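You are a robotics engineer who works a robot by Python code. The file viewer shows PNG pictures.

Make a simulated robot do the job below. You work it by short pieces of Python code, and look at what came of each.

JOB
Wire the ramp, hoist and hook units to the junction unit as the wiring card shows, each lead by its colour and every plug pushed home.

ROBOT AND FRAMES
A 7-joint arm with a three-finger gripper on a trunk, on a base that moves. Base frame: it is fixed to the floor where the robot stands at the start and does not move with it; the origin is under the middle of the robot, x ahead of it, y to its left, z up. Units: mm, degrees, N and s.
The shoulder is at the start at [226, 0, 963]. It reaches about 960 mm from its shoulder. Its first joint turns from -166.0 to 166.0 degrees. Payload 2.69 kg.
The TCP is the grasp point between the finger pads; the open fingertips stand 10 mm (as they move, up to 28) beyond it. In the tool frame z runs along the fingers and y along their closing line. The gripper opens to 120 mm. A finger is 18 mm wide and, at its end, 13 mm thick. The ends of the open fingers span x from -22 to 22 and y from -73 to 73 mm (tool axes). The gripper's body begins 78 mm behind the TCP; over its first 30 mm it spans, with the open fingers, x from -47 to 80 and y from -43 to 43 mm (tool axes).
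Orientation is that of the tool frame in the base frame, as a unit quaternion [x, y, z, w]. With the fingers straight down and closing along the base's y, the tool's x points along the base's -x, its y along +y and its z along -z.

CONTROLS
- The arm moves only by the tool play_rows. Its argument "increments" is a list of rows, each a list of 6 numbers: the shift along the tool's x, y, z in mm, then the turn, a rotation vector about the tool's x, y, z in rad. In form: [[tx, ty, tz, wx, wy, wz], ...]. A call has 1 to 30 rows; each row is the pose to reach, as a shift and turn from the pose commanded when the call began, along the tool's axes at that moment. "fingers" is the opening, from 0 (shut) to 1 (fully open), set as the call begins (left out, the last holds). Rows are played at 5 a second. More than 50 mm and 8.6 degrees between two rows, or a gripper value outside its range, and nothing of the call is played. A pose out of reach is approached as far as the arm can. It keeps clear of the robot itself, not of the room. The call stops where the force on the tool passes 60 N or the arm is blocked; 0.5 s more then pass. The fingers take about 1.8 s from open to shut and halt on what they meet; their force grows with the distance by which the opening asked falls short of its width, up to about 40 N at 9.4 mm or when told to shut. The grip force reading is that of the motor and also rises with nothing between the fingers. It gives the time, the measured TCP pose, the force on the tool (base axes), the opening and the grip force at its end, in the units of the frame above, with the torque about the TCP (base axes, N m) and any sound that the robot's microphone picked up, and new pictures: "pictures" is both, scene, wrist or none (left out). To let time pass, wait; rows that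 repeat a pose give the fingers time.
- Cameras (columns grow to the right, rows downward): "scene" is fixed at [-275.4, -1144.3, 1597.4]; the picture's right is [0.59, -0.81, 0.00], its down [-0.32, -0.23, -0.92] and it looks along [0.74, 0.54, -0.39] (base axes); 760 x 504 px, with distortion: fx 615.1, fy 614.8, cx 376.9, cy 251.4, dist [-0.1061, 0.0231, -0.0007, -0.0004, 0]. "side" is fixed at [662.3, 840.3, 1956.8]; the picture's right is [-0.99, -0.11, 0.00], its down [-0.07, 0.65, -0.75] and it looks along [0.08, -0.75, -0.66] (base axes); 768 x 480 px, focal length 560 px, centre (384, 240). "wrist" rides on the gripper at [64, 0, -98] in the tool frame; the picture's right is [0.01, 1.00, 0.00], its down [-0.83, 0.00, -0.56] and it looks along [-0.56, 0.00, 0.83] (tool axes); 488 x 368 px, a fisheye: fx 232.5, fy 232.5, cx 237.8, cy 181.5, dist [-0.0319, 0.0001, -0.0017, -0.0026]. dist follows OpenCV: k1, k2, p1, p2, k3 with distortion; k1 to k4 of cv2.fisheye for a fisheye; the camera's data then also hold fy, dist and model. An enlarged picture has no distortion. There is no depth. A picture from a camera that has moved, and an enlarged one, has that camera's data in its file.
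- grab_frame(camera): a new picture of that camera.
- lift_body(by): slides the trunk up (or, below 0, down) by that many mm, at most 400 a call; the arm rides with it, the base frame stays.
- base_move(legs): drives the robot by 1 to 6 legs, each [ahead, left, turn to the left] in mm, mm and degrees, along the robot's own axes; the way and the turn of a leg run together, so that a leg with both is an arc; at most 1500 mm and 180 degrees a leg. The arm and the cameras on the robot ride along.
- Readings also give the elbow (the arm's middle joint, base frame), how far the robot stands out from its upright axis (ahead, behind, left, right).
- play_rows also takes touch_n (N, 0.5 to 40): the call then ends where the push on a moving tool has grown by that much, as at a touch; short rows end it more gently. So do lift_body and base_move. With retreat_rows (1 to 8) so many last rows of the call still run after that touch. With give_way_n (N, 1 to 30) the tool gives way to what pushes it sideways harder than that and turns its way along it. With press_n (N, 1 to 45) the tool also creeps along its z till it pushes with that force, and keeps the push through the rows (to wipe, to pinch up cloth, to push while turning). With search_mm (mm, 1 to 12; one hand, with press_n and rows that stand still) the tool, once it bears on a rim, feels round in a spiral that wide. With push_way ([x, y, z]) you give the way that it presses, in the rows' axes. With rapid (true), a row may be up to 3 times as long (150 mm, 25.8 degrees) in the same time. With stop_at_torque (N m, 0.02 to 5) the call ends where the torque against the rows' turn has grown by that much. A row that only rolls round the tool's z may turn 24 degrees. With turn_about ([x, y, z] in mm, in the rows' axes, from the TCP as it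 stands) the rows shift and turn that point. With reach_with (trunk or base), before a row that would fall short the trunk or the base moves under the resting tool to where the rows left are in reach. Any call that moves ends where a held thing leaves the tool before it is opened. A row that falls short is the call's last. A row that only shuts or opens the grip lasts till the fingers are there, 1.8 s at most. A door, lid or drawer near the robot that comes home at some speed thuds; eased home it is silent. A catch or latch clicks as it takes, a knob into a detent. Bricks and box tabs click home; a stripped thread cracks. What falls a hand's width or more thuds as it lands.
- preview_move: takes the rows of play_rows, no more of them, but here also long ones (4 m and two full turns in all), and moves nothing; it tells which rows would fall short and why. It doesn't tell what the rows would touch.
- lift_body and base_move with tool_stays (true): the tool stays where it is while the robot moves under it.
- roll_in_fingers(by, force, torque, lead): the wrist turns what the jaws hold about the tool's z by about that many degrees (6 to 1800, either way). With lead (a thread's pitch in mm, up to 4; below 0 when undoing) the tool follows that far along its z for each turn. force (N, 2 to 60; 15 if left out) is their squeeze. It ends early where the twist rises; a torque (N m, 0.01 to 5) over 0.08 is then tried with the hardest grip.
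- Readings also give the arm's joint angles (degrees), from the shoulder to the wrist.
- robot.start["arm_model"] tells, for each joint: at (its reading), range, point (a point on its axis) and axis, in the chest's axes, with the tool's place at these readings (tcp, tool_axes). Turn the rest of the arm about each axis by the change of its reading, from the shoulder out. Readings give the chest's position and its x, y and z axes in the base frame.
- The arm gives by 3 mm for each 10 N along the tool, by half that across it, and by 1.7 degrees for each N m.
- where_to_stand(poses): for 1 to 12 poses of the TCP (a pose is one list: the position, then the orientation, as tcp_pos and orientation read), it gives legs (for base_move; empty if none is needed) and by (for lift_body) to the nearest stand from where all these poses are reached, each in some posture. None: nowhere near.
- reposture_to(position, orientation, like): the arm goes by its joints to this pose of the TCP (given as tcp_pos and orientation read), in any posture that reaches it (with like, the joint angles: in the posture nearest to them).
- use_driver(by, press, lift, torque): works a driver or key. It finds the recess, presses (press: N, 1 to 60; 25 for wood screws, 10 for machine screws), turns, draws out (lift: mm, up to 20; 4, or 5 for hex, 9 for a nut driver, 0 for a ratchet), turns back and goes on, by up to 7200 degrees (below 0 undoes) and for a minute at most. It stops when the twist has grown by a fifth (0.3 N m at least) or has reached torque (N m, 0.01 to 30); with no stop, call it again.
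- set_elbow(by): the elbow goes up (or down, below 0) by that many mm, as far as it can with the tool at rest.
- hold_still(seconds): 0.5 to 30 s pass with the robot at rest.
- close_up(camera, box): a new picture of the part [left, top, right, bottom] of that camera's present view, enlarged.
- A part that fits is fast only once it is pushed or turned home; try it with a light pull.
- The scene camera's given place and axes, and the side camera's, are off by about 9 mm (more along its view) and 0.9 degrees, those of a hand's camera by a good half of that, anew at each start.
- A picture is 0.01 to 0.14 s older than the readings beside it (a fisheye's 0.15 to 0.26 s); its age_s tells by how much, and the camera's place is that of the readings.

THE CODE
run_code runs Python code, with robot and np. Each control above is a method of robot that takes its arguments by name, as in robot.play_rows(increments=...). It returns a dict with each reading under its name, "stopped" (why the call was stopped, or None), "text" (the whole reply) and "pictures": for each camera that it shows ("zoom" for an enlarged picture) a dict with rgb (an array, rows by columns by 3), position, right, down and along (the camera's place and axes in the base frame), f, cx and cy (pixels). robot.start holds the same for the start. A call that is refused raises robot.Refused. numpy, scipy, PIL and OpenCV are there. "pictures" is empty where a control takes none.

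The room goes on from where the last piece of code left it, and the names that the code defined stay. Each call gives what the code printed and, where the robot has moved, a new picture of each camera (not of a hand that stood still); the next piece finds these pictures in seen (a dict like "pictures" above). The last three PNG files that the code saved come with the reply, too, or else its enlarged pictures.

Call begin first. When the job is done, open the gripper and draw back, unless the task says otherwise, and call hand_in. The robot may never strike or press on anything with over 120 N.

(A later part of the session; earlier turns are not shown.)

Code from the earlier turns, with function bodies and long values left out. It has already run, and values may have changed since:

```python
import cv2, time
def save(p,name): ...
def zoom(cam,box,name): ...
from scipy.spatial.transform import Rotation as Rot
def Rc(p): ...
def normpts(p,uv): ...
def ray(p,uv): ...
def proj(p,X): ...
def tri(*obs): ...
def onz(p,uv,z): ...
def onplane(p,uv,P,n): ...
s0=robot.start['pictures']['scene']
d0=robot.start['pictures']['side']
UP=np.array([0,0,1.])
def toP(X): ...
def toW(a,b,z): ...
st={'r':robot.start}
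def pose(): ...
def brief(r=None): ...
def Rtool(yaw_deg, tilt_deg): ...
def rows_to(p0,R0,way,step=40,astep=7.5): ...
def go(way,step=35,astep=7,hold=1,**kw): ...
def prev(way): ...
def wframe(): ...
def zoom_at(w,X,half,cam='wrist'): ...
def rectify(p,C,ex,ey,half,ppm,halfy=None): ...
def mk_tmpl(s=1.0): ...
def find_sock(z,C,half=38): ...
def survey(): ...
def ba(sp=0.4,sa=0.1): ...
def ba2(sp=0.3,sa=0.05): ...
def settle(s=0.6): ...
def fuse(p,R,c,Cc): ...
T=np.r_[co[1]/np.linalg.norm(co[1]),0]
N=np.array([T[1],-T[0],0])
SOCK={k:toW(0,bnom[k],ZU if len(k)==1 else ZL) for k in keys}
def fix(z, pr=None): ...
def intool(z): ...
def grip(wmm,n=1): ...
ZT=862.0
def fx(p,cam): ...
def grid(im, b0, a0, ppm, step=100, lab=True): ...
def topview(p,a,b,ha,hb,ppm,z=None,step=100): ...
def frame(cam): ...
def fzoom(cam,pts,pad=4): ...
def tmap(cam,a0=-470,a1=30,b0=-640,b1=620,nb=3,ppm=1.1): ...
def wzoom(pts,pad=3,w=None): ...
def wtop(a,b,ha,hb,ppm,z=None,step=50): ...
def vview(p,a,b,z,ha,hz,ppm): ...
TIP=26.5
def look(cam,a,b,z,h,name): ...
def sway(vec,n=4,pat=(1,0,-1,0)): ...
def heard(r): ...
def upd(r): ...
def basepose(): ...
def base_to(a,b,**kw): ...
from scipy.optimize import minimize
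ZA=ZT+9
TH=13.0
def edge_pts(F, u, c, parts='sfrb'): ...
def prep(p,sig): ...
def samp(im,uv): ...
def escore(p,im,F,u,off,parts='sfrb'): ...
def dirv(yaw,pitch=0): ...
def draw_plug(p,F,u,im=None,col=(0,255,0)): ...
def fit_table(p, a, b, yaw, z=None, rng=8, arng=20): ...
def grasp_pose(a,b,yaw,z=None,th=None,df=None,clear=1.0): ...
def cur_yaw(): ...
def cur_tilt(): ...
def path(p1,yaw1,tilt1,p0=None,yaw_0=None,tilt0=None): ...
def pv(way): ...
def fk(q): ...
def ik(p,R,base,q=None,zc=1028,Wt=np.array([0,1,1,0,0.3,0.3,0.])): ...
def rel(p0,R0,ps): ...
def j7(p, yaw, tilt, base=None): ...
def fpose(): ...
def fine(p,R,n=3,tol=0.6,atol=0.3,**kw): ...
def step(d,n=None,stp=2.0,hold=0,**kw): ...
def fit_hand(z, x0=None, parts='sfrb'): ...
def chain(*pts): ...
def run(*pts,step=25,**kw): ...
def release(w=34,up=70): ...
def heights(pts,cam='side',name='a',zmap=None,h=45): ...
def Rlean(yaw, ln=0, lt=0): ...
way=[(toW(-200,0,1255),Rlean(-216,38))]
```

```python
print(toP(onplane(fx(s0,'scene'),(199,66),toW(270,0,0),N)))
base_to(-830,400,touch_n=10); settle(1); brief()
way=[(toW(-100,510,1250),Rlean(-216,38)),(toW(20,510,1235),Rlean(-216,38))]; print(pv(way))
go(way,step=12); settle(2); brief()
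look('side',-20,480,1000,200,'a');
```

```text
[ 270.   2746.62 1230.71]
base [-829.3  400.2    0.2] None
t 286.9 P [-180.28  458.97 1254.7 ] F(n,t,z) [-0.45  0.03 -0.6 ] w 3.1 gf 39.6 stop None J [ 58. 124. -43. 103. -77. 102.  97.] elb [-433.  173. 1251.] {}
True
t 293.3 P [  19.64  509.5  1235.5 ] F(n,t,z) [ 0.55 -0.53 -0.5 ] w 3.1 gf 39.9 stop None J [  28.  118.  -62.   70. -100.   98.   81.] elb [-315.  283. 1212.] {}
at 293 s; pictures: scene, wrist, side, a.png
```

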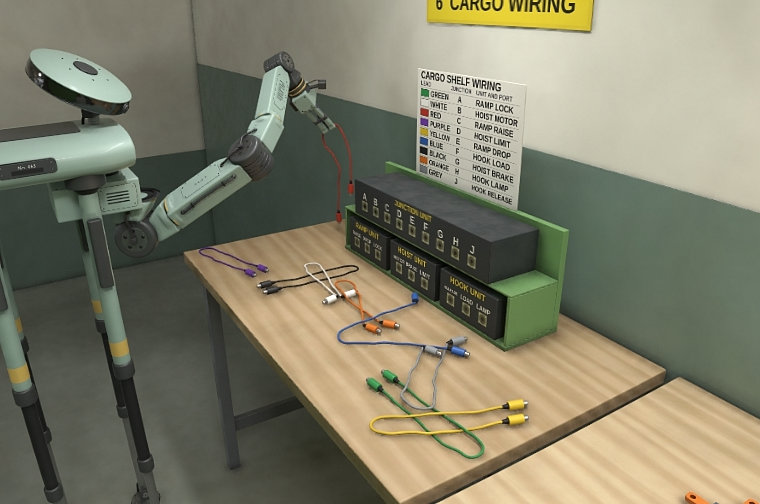

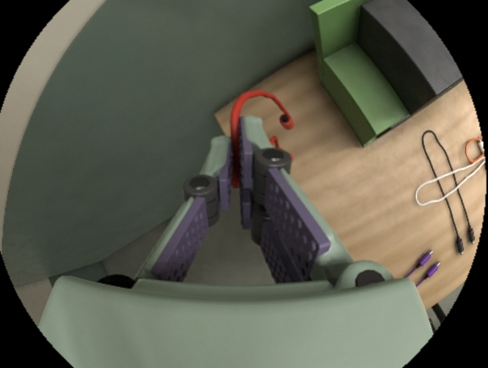

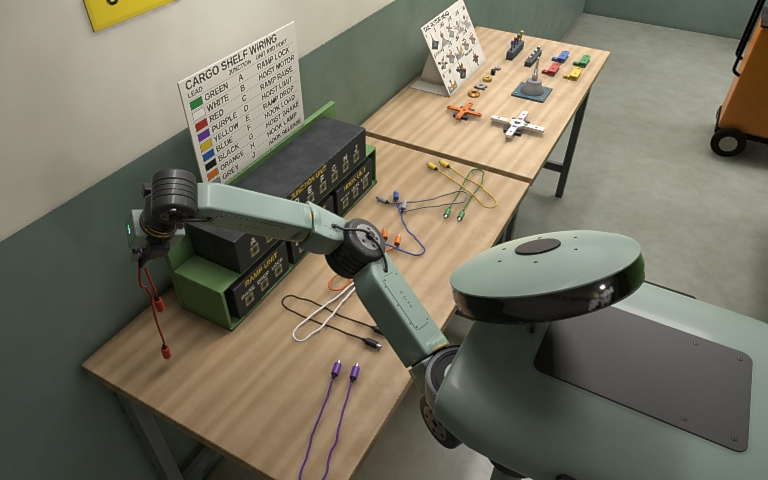

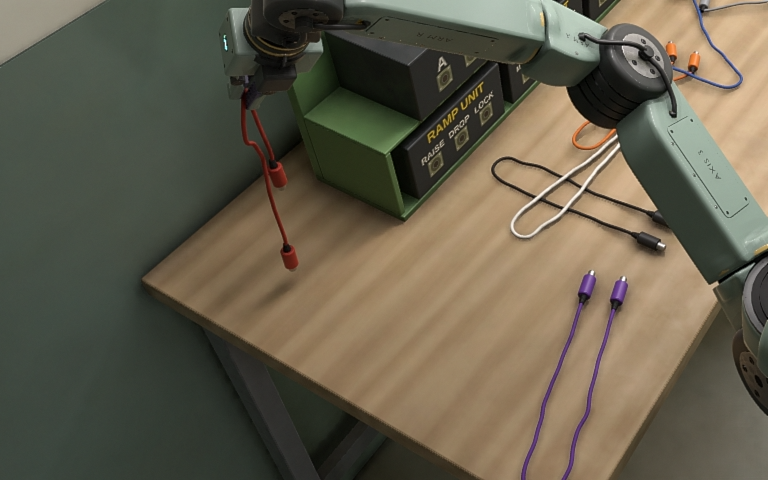

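```python
S_=fx(s0,'scene'); D_=fx(d0,'side')
print(toP(tri((S_,(338,217)),(D_,(166,352)))[0]),toP(tri((S_,(351,188)),(D_,(159,304)))[0]))
way=[(toW(0,505,1195),Rlean(-216,35)),(toW(-60,500,1150),Rlean(-216,28)),(toW(-110,495,1090),Rlean(-216,20)),(toW(-160,490,1030),Rlean(-216,12)),(toW(-200,485,970),Rlean(-216,5)),(toW(-215,480,925),Rlean(-216,0))]
print(pv(way)); go(way,step=10); settle(); brief()
look('side',-80,480,900,190,'a');
```

```text
[ 57.5  516.71 911.72] [  85.87  474.14 1019.04]
True
t 306.3 P [-215.61  479.58  925.8 ] F(n,t,z) [0.18 0.62 0.2 ] w 3.1 gf 39.6 stop None J [ 51. 102. -75. 120. -72.  97. 108.] elb [-353.  152. 1108.] {}
at 306 s; pictures: scene, wrist, side, a.png
```

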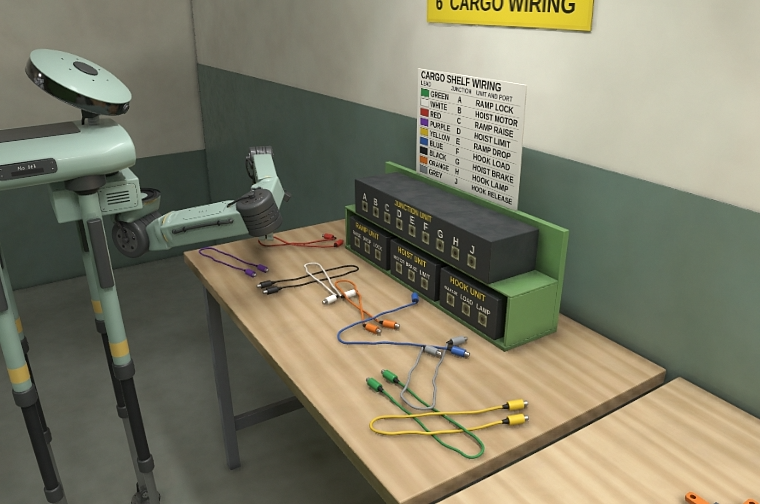

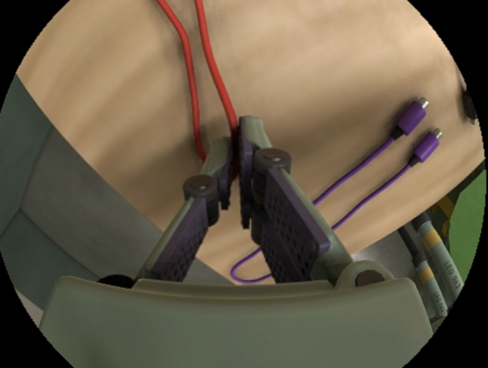

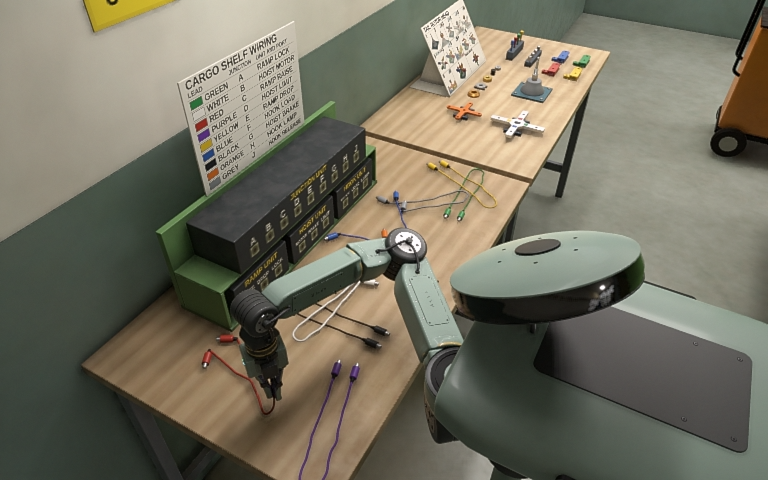

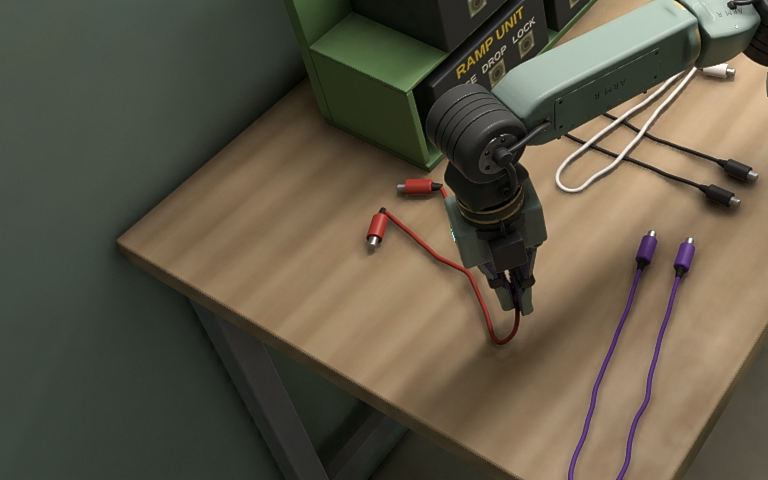

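```python
go([(toW(-245,470,912),Rlean(-216,0))],step=10); settle(0.5); release(36,110)
run((-230,430,1080,-10,5)); grip(110); settle(); brief()
m1=tmap('scene',a0=-470,a1=110); save(m1,'a.png')
save(wtop(-130,400,200,200,2.2),'b.png')
```

```text
t 321.6 P [-229.3  431.  1079.4] F(n,t,z) [-0.78 -0.21  1.2 ] w 109.8 gf 0.0 stop None J [  57.  110.  -56.  113.  -62.  110. -103.] elb [-396.  139. 1168.] {}
at 322 s; pictures: scene, wrist, side, a.png, b.png
```

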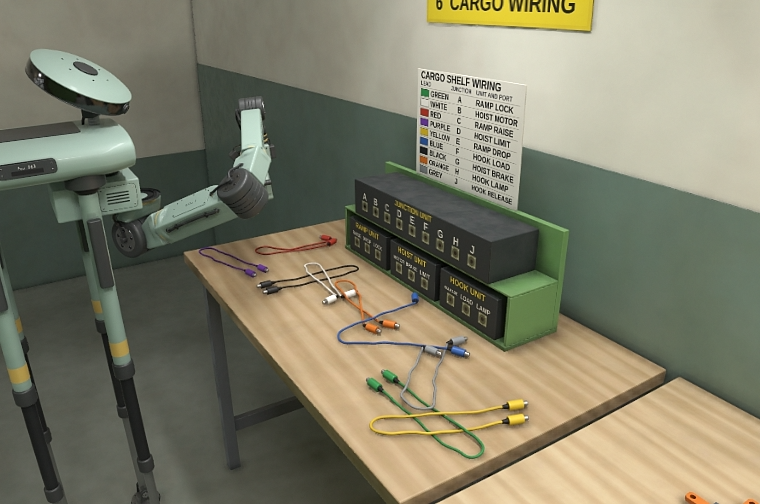

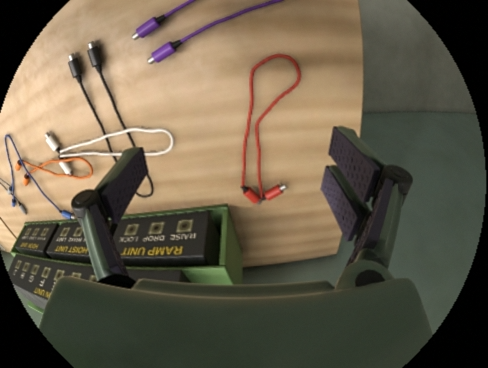

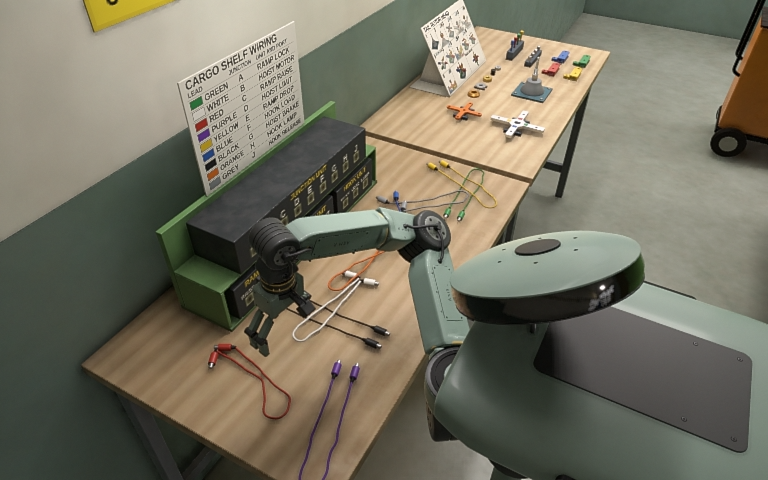

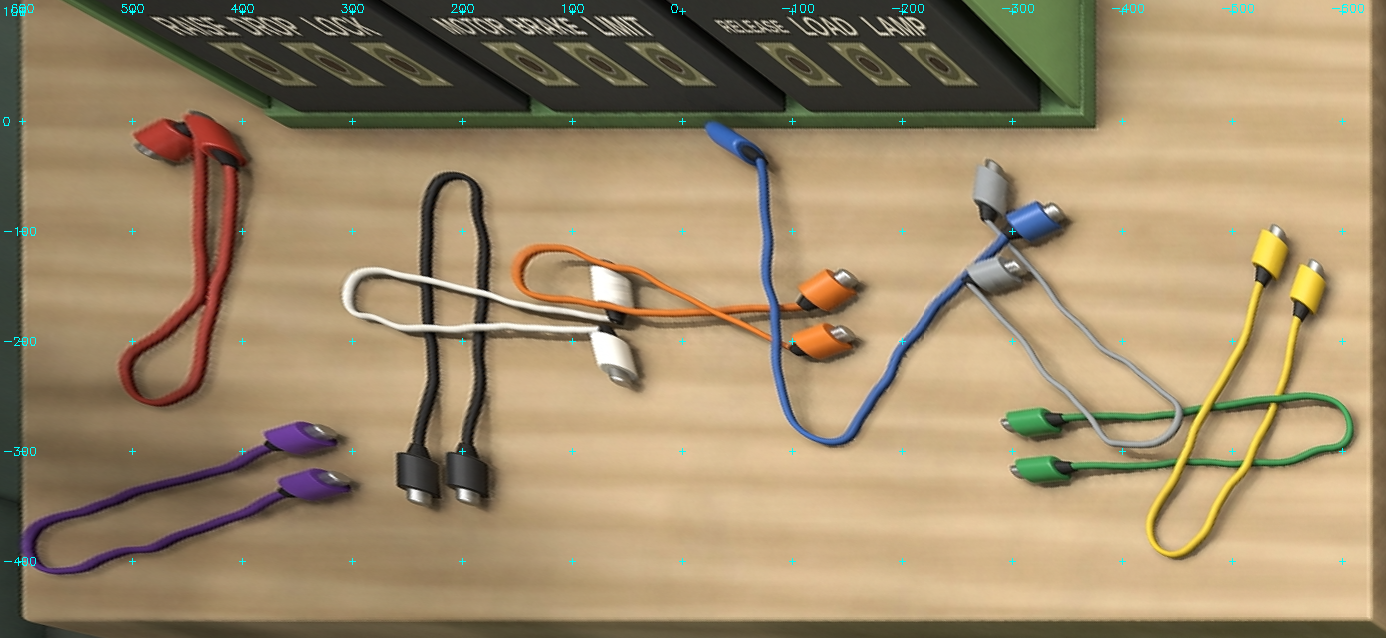

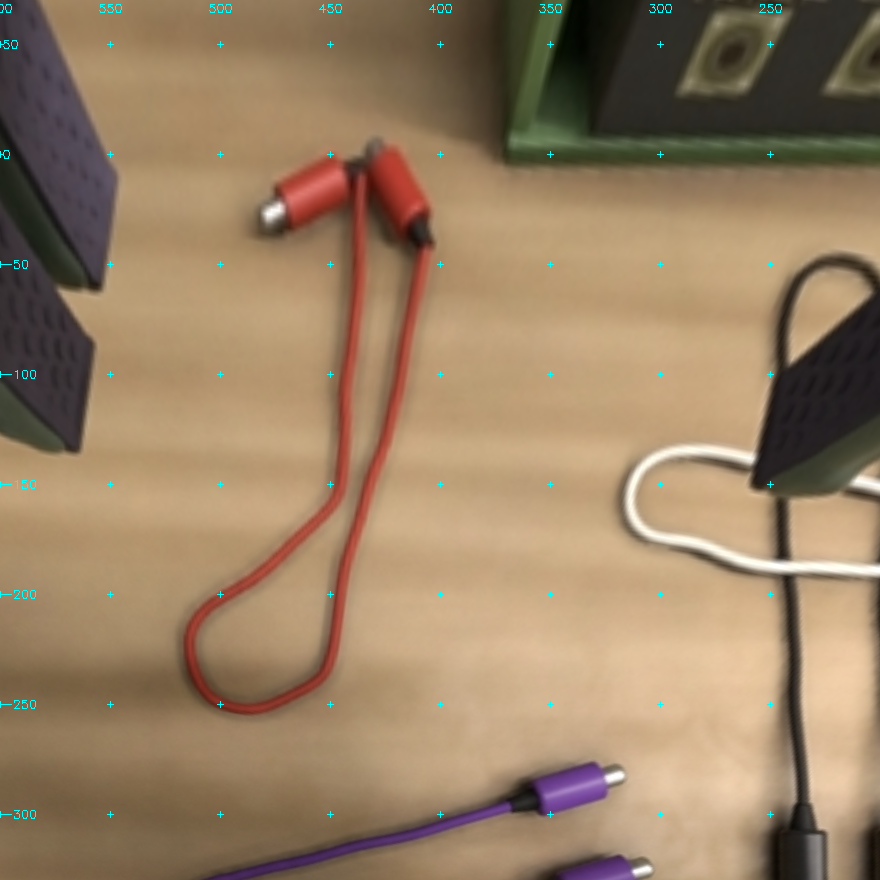

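```python
def pinch(a,b,yaw,ztip=863.6,w=14,show=None):
    grip(w); pg=toW(a,b,ztip+TIP); R=Rtool(yaw,0)
    run((pg+UP*70,yaw,0)); go((pg+UP*25,R),step=15); settle(0.5); fine(pg+UP*25,R,tol=1,n=2)
    r=step(pg-fpose()[0],stp=3,touch_n=4)
    if r['stopped']: print('touch',toP(r['tcp_pos'])); step(UP*1.0)
    settle(0.5)
    if show: zoom('wrist',[170,70,310,210],show)
    grip(0); settle(0.5); brief()
pinch(-78,413,-12,show='a')
run((-85,411,900,-12,0),(-205,375,900,0,0),step=10); settle(0.5); step(-UP*6); release(24,70); grip(44); brief()
save(wtop(-140,400,120,120,3),'b.png')
```

```text
t 333.1 P [-78.09 412.44 891.5 ] F(n,t,z) [ 0.7  0.4 -0.6] w 3.4 gf 39.7 stop None J [  47.   98.  -83.   96.  -81.   96. -119.] elb [-338.  160. 1083.] {}
t 341.7 P [-204.4   374.75  964.3 ] F(n,t,z) [ 0.48 -0.12  0.7 ] w 43.4 gf 0.1 stop None J [  65.  105.  -72.  117.  -68.   99. -124.] elb [-429.  100. 1134.] {}
at 342 s; pictures: scene, wrist, side, a.png, b.png
```

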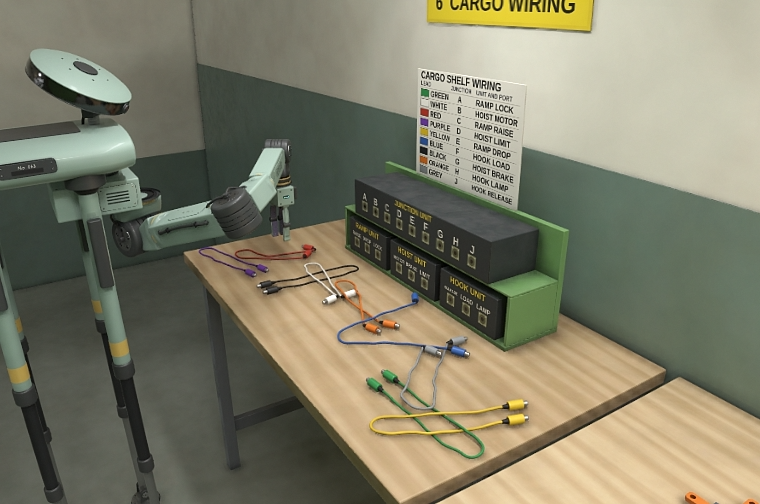

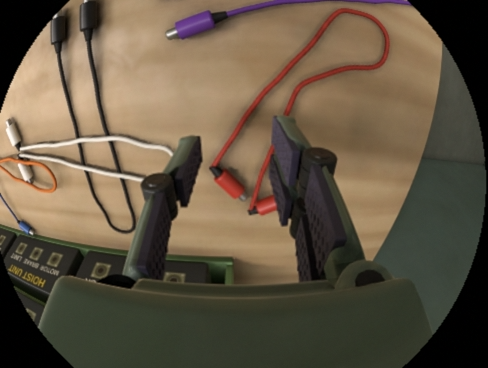

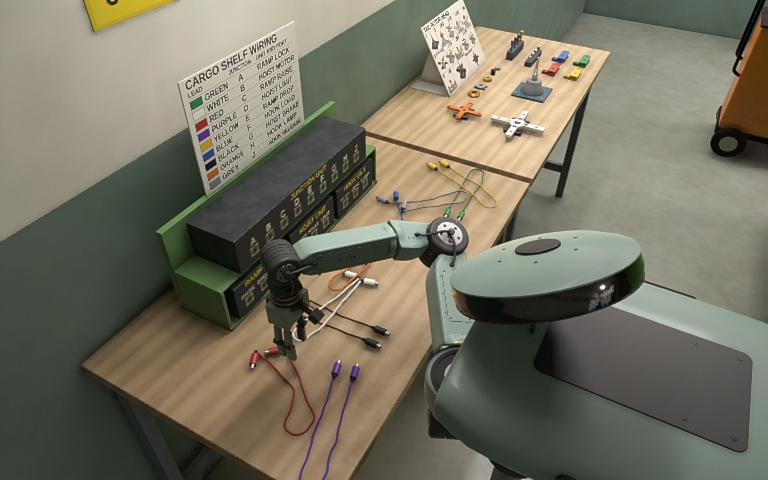

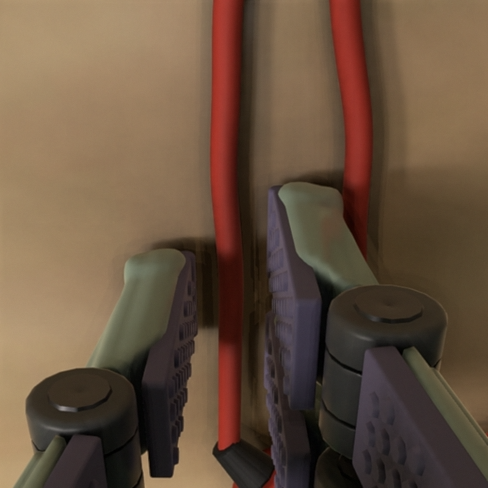

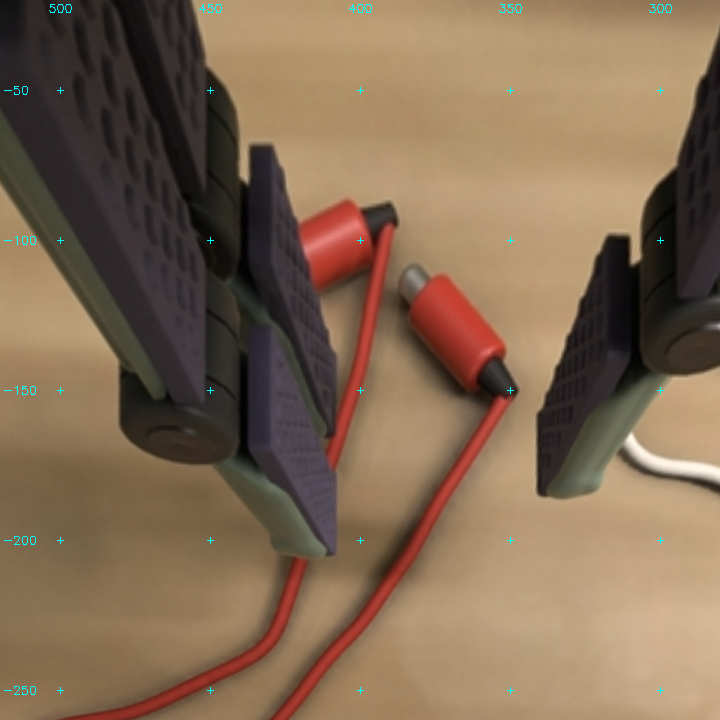

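```python
def footprint(im,p,pg,Rg,w,col=(0,255,255)):
    for x0,x1,s in((-22,-4,1),(4,22,1),(-9,9,-1)):
        P=[pg+Rg@np.array([x,s*y,TIP]) for x,y in((x0,w/2),(x1,w/2),(x1,w/2+13),(x0,w/2+13))]
        P=[np.r_[q[:2],ZT+7] for q in P]
        cv2.polylines(im,[np.round(proj(p,np.array(P))).astype(np.int32)],True,col,1,cv2.LINE_AA)
    return im
PK={}
def pick_yaw(a,b,yaw,base=None):
    best=None
    for y in (yaw%360,yaw%360-360):
        pg,Rg=grasp_pose(a,b,y); q,e,el=j7(pg,y,TH,base)
        if abs(q[6])<166 and (best is None or abs(y)<abs(best)): best=y
    return best
def hover(a,b,yaw,name='a',w=28,z=None,rng=8,arng=20,move=True,h=75):
    if move:
        y=pick_yaw(a,b,yaw)
        if y is None: raise RuntimeError('J7')
        pg,Rg=grasp_pose(a,b,y); p0=pose()[0]; y0=cur_yaw()
        if st['r']['grip_width']<42 or st['r']['grip_width']>50: grip(46)
        zz=max(p0[2],pg[2]+h); pts=[]
        if np.linalg.norm((p0-pg)[:2])>60 and p0[2]>pg[2]+h+10: pts.append((np.r_[pg[:2],zz],y,TH))
        run(*pts,(pg+UP*h,y,TH)); settle(0.7)
    else: y=yaw
    zz=wzoom([toW(a+i,b+j,ZA) for i in(-48,48) for j in(-48,48)])
    x,sc=fit_table(zz,a,b,y,z=z,rng=rng,arng=arng); PK['x']=x; PK['z']=z
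    pg,Rg=grasp_pose(*x,z=z)
    im=draw_plug(zz,toW(x[0],x[1],z or ZA)+15*dirv(x[2]),dirv(x[2])); save(footprint(im,zz,pg,Rg,w),name+'.png')
    print('plug',x,round(sc,2)); brief(); return x
hover(-131,367,40,w=24)
```

```text
Traceback (most recent call last):
  File "code58", line 30, in <module>
    hover(-131,367,40,w=24)
    ~~~~~^^^^^^^^^^^^^^^^^^
  File "code58", line 18, in hover
    if y is None: raise RuntimeError('J7')
                  ^^^^^^^^^^^^^^^^^^^^^^^^
RuntimeError: J7
at 342 s; pictures: none, as the robot has not moved
```

```python
def choose_base(a,b,yaw,bs=None,verbose=True):
    for base in [(-850,b+d) for d in(-260,-180,-100,0,100,200,300)]:
        out=[]
        for y in (yaw%360,yaw%360-360):
            pg,Rg=grasp_pose(a,b,y); q,e,el=j7(pg,y,TH,base)
            if abs(q[6])<175: out.append((round(y),np.round(q).astype(int).tolist(),round(e),np.round(el).astype(int).tolist()))
        print(base,out)
def shift_base(b,a=-850,z=1000):
    p,R=pose()
    if p[2]<z-5: go((np.r_[p[:2],z],R))
    base_to(a,b)
shift_base(190)
hover(-131,367,40,w=24)
```

```text
base [-851.2  191.3    0.2] None
plug [-134.29  367.71   40.6 ] 4.61
t 348.3 P [-142.    357.27  968.7 ] F(n,t,z) [-0.75  0.23  0.6 ] w 43.4 gf 0.0 stop None J [  39.  103.  -74.  106.  -80.   90. -150.] elb [-330.    0. 1117.] {}
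at 348 s; pictures: scene, wrist, side, a.png
```

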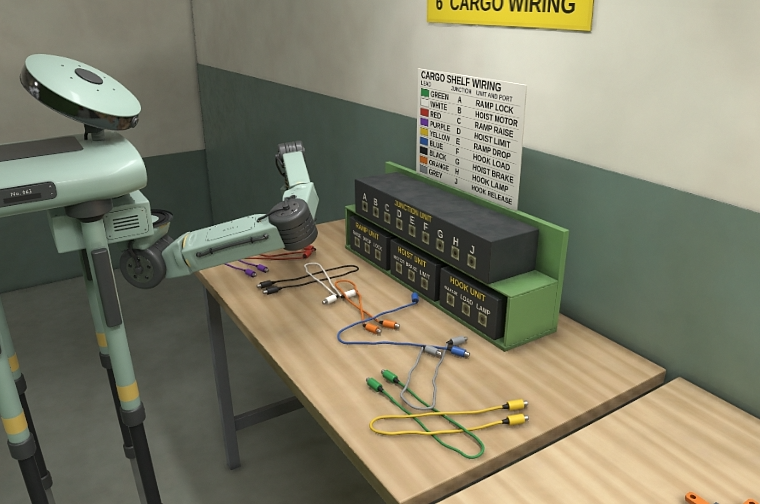

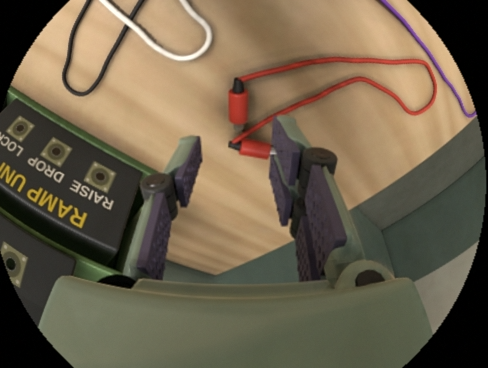

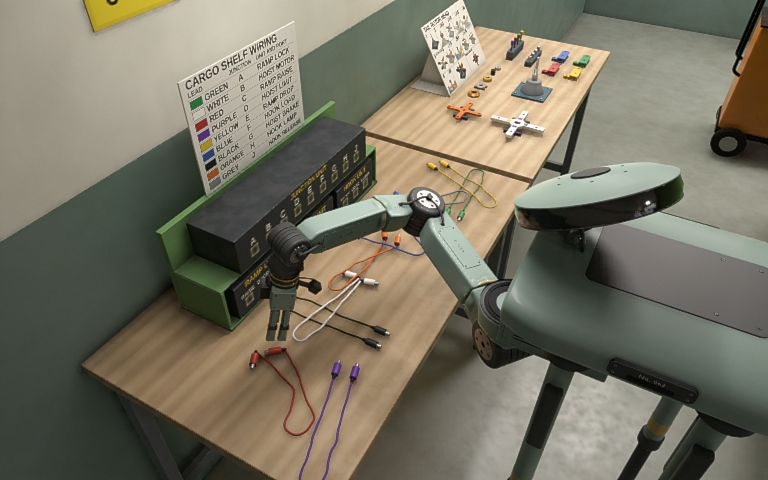

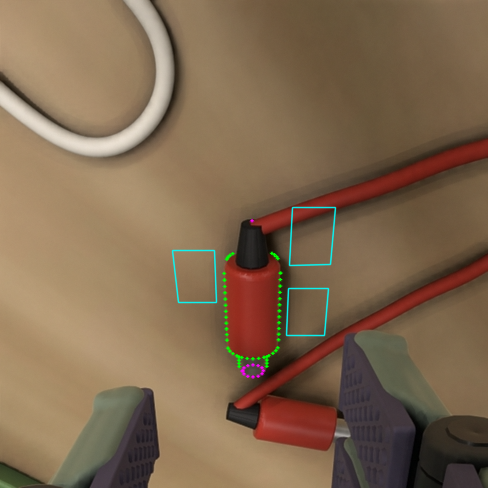

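```python
HB=[195,112,280,208]
def hzoom(): return fix(robot.close_up(camera='wrist',box=HB)['pictures']['zoom'])
def measure_low(name='a',rng=4,arng=10):
    z=hzoom(); x,sc=fit_table(z,*PK['x'],z=PK['z'],rng=rng,arng=arng); PK['x']=x
    u=dirv(x[2]); F=toW(x[0],x[1],PK['z'] or ZA)+15*u
    PK['F']=z['tR'].T@(F-z['tp']); PK['u']=z['tR'].T@u; PK['im0']=draw_plug(z,F,u); PK['df']=(F-z['tp'])@u
    print('plug',x,round(sc,2),'F',PK['F'],'u',PK['u'],'df',round(PK['df'],1),'tcp z',round(z['tp'][2],1)); 
    if name: save(PK['im0'],name+'.png')
def descend(w=28,fwd=0,side=0,name='a',df=None):
    x=PK['x']; pg,Rg=grasp_pose(*x,z=PK['z'],df=df); u=dirv(x[2]); grip(w); p1=pg+u*fwd+Rg[:,1]*side
    go((p1+UP*24,Rg),step=15); settle(0.5); fine(p1+UP*24,Rg,tol=0.9,n=2)
    r=step(p1-fpose()[0],stp=2.5,touch_n=3.5)
    if r['stopped']:
        print('touch at',toP(r['tcp_pos']),'want',toP(p1)); step(UP*0.8)
    if fwd or side: settle(0.5); d=pg-fpose()[0]; step(d,stp=2,touch_n=5)
    settle(0.7); measure_low(name)
def adjust(name='a',df=None):
    pg,Rg=grasp_pose(*PK['x'],z=PK['z'],df=df); fine(pg,Rg,n=1,tol=0.3,touch_n=5); settle(0.5); measure_low(name)
descend(25,fwd=6)
```

```text
plug [-141.05  361.52   40.6 ] 4.27 F [-15.5   -0.58  25.82] u [-0.97 -0.    0.23] df 20.9 tcp z 892.7
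at 358 s; pictures: scene, wrist, side, a.png
```

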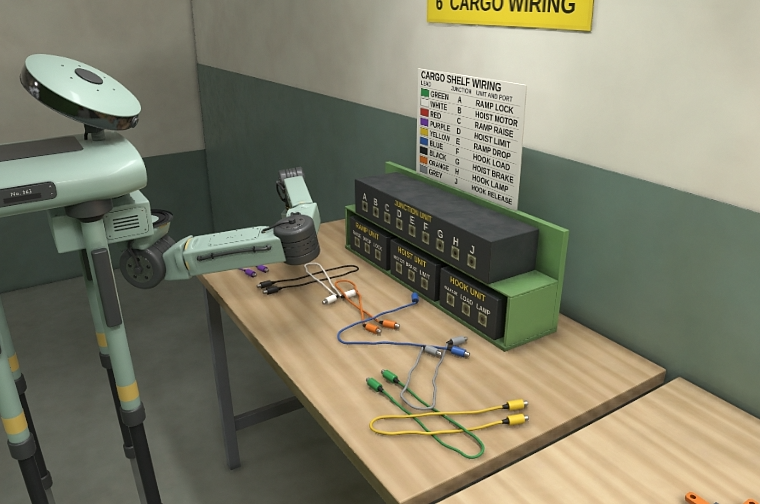

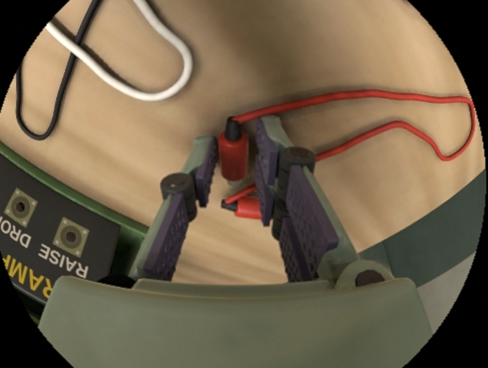

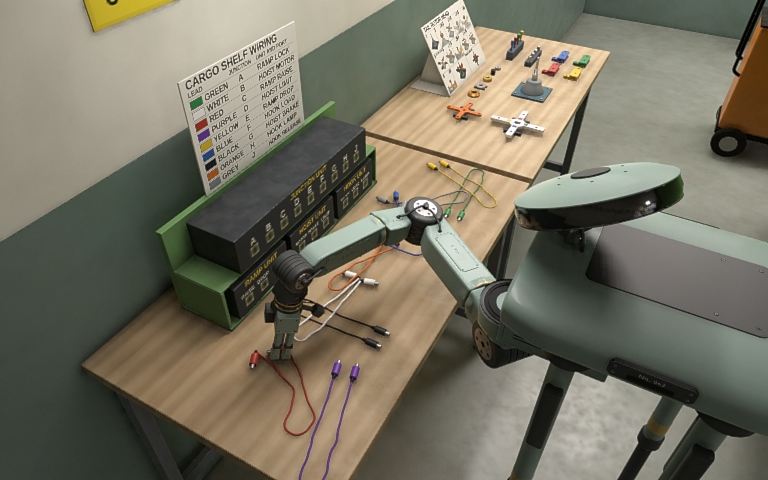

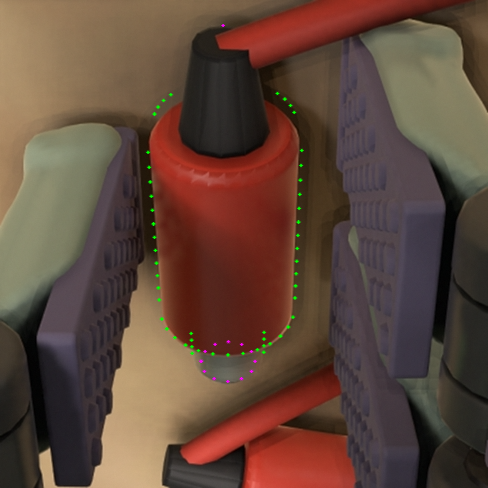

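```python
def close():
    grip(0); settle(0.5); print('closed',st['r']['grip_width'],st['r']['grasp_force'])
def replace(a,b,yaw,lift=12,w=28,via=None):
    # move the held plug (centre) to a,b,yaw on the table and open
    df=PK['df']; pg,Rg=grasp_pose(a,b,yaw,df=df); p0=pose()[0]
    pts=[(p0+UP*lift,cur_yaw(),TH)]+(via or [])+[(pg+UP*lift,yaw,TH)]
    run(*pts,step=12); settle(0.5); r=step(pg+UP*0.5-fpose()[0],stp=2.5,touch_n=3.5); settle(0.5); grip(w); settle(0.7)
    PK['x']=np.array([a,b,yaw],float); PK['z']=None; measure_low(rng=6)
close(); replace(-112,348,-28); adjust()
```

```text
closed 17.9 40.1
plug [-110.25  349.13  -27.47] 5.29 F [-16.39   1.4   26.98] u [-0.97  0.01  0.23] df 22.1 tcp z 893.6
plug [-110.88  349.66  -27.65] 5.35 F [-23.33  -0.05  28.73] u [-0.97  0.    0.22] df 29.2 tcp z 893.8
at 368 s; pictures: scene, wrist, side, a.png
```

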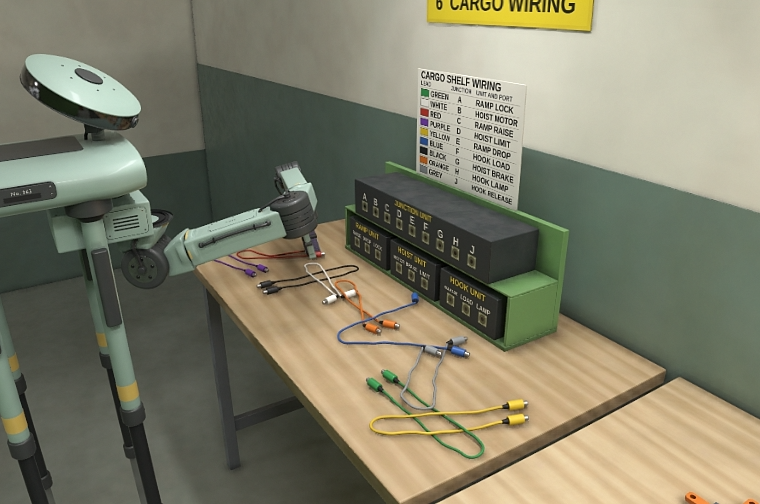

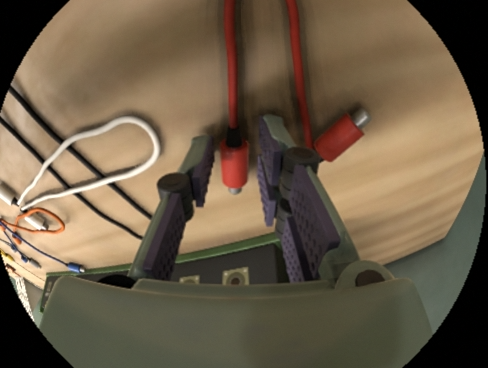

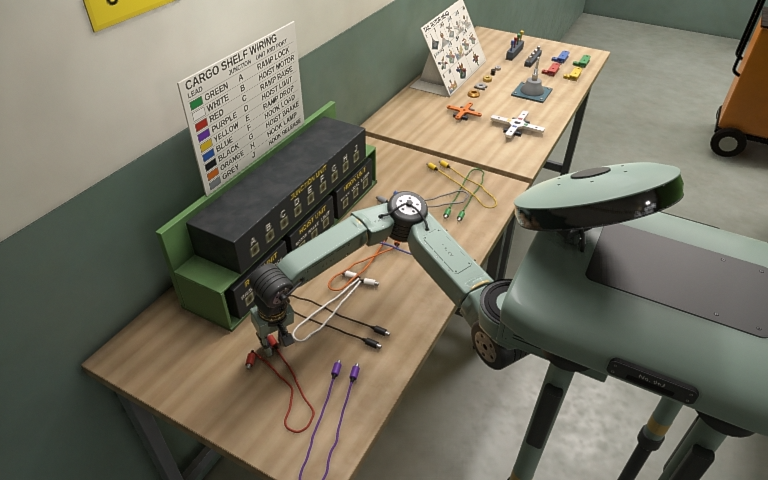

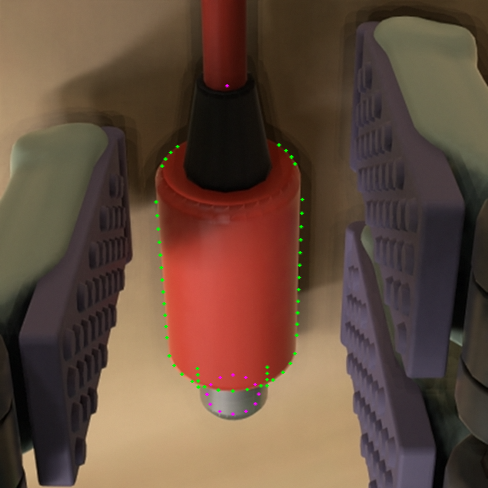

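```python
def hand_fit(name=None):
    # keep height and pitch from the pick; refine shift along the axis, sideways shift and yaw
    z=hzoom(); zt=intool(z); F0=PK['F'].copy(); F0[1]=0.3; u0=PK['u'].copy(); u0[1]=0; u0/=np.linalg.norm(u0)
    def pl(v):
        u=u0+np.array([0,np.radians(v[2]),0]); return F0+u0*v[0]+np.array([0,v[1],0]),u/np.linalg.norm(u)
    x=np.zeros(3); ppm=zt['f']/150
    for sig,off,sc in((0.6,0.9,1),(0.25,0.45,0.4)):
        im=prep(zt,sig*ppm); f=lambda v:-escore(zt,im,*pl(v),off,'sfb')+0.01*v[2]**2
        s=minimize(f,x,method='Nelder-Mead',options=dict(initial_simplex=x+np.vstack([np.zeros(3),np.diag([1,.5,1.5])*sc]),xatol=0.02,fatol=1e-4)); x=s.x
    PK['Fh'],PK['uh']=pl(x); PK['im1']=draw_plug(zt,*pl(x)); PK['raw1']=z['rgb']; print('in hand',x,round(-s.fun,2),PK['Fh'])
    if name: save(np.hstack([z['rgb'],PK['im1']]),name+'.png')
def ins_pose(k,gap,S=None,dz=0,db=0):
    # TCP pose with the barrel tip 'gap' before the socket face
    S=SOCK[k] if S is None else S; u=PK['uh']
    R=Rtool(0,np.degrees(np.arctan2(u[2],-u[0]))); 
    v=R@u; R=Rot.from_rotvec(UP*np.arctan2(np.cross(v,N)[2],v@N)).as_matrix()@R
    return S+UP*dz+T*db-N*(gap+11)-R@PK['Fh'],R
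def sock_seen(k):
    w=fix(wframe()); z=fix(zoom_at(w,SOCK[k],42)); X,mx=find_sock(z,SOCK[k],26); return X,mx,z
def overlay_fixed(cam,h=35):
    p,R=fpose(); F=p+R@PK['Fh']; u=R@PK['uh']
    z=fzoom(cam,[F+N*i*h+T*j*h+UP*k*h*0.5 for i in(-1,1) for j in(-1,1) for k in(-1,1)]); return draw_plug(z,F,u)
close(); step(UP*35,stp=7); settle(0.7); hand_fit('a')
p,R=ins_pose('raise',25); go([(pose()[0]+UP*15,pose()[1]),(p,R)],step=12); settle(0.5); fine(p,R); brief()
X,mx,z=sock_seen('raise'); print(None if X is None else toP(X),mx)
save(np.hstack([z['rgb'],draw_plug(z,z['tp']+z['tR']@PK['Fh'],z['tR']@PK['uh'])]),'b.png')
save(np.vstack([overlay_fixed('side')[:,4:764],overlay_fixed('scene')]),'c.png')
```

```text
closed 18.0 39.5
in hand [0.3  0.89 1.41] 4.69 [-23.63   1.19  28.8 ]
t 377.2 P [-64.68 289.03 931.2 ] F(n,t,z) [-0.61 -0.36  0.4 ] w 18.0 gf 40.1 stop None J [  39.  104.  -83.   96.  -87.   89. -120.] elb [-330.    2. 1118.] {}
[  0.   289.53 908.35] 0.9049202799797058
at 377 s; pictures: scene, wrist, side, a.png, b.png, c.png
```

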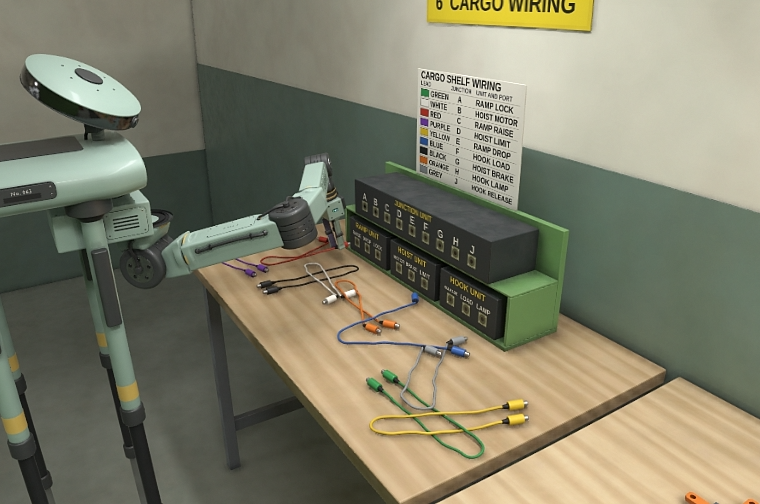

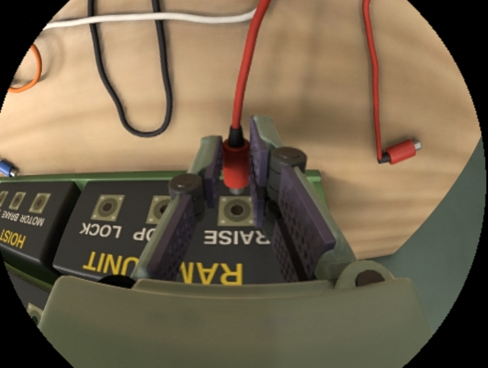

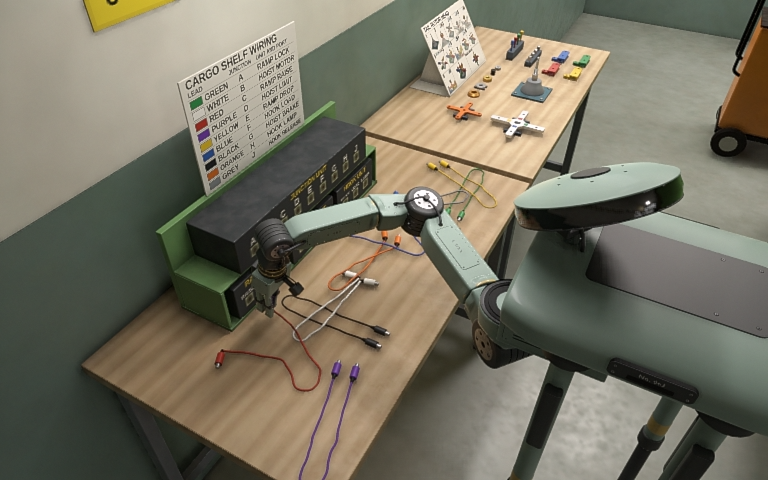

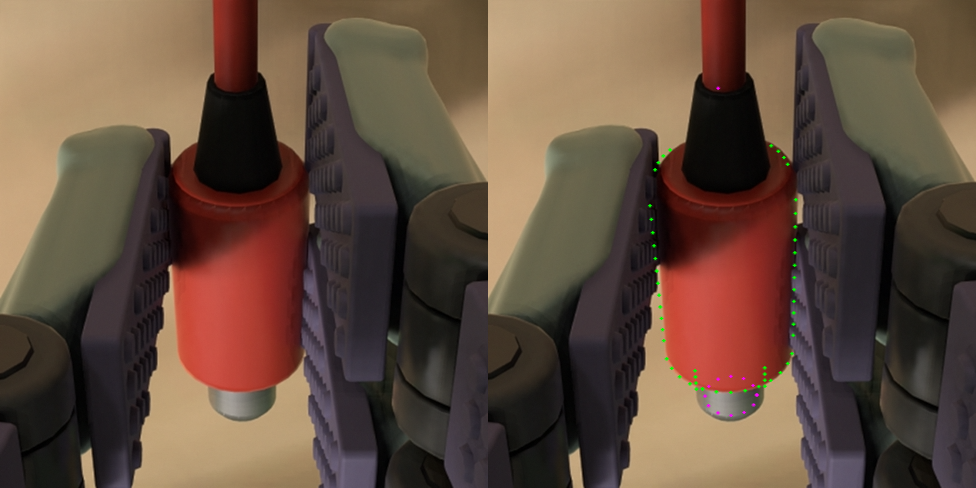

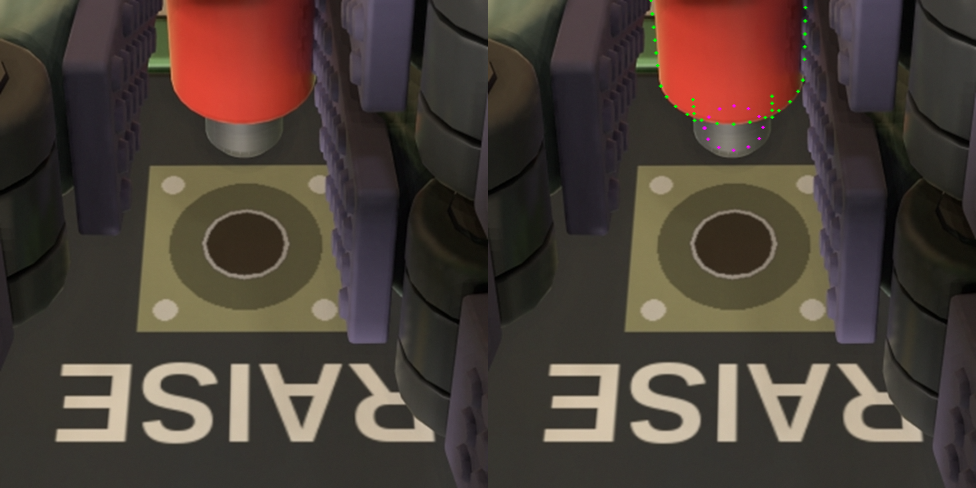

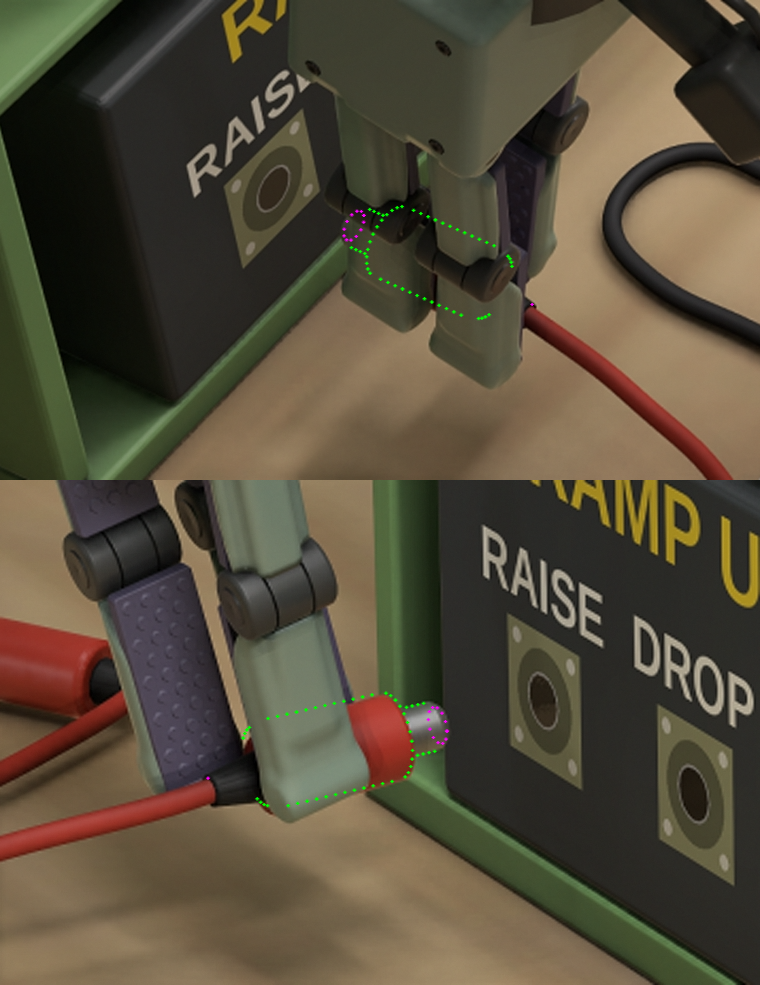

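```python
PK['Fh'][1]=0.85; PK['uh'][1]=0.005
def tipP():
    p,R=fpose(); return toP(p+R@(PK['Fh']+11*PK['uh']))
def Fm():
    r=st['r']; F=np.array(r.get('mean force',r['ft_force']),float); return np.array([F@N,F@T,F[2]])
p,R=ins_pose('raise',4); go((p,R),step=7,touch_n=5); settle(0.5); fine(p,R,tol=0.5,touch_n=5); print(tipP())
z=hzoom(); save(z,'a.png')
for i in range(14):
    r=step(N*1.5,n=2,hold=3,touch_n=12); print(i,tipP(),Fm(),r['wrist_torque'],r['stopped'] and 'STOP')
    if Fm()[0]<-14 or r['stopped']: break
z=hzoom(); save(z,'b.png'); save(overlay_fixed('scene'),'c.png')
```

```text
[ -4.97 288.96 906.66]
0 [ -2.64 290.84 906.5 ] [0.41 0.15 0.01] [0.02, 0.01, -0.01] None
1 [ -0.87 290.15 907.79] [ 0.15 -0.07 -0.03] [0.01, 0.03, -0.03] None
2 [ -0.05 290.23 907.8 ] [ 0.11  0.01 -0.19] [-0.01, -0.01, 0.0] None
3 [  1.23 289.66 907.13] [-1.99 -1.01 -0.02] [-0.01, 0.03, -0.04] None
4 [  2.53 290.09 906.9 ] [-3.56 -1.37 -0.19] [0.02, 0.11, -0.06] None
5 [  3.25 289.66 907.11] [-4.05 -0.69 -0.58] [0.0, 0.1, -0.03] None
6 [  5.19 289.86 908.58] [-6.05 -1.08 -0.06] [0.05, 0.16, -0.04] None
7 [  5.57 289.08 907.17] [-9.03 -2.24 -0.27] [0.06, 0.25, -0.1] None
8 [  5.86 289.   907.16] [-10.76  -2.63   1.08] [0.03, 0.17, -0.11] None
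9 [  7.01 289.42 908.01] [-12.81  -2.65   0.02] [0.04, 0.32, -0.16] None
10 [  9.19 289.77 907.54] [-11.07  -2.23   1.73] [0.06, 0.21, -0.11] None
   >> heard: snap
11 [ 10.72 289.64 907.5 ] [-11.58  -2.58  -0.65] [0.05, 0.28, -0.06] None
12 [ 11.04 289.47 907.39] [-15.24  -3.05   1.51] [0.08, 0.36, -0.14] None
at 398 s; pictures: scene, wrist, side, a.png, b.png, c.png
```

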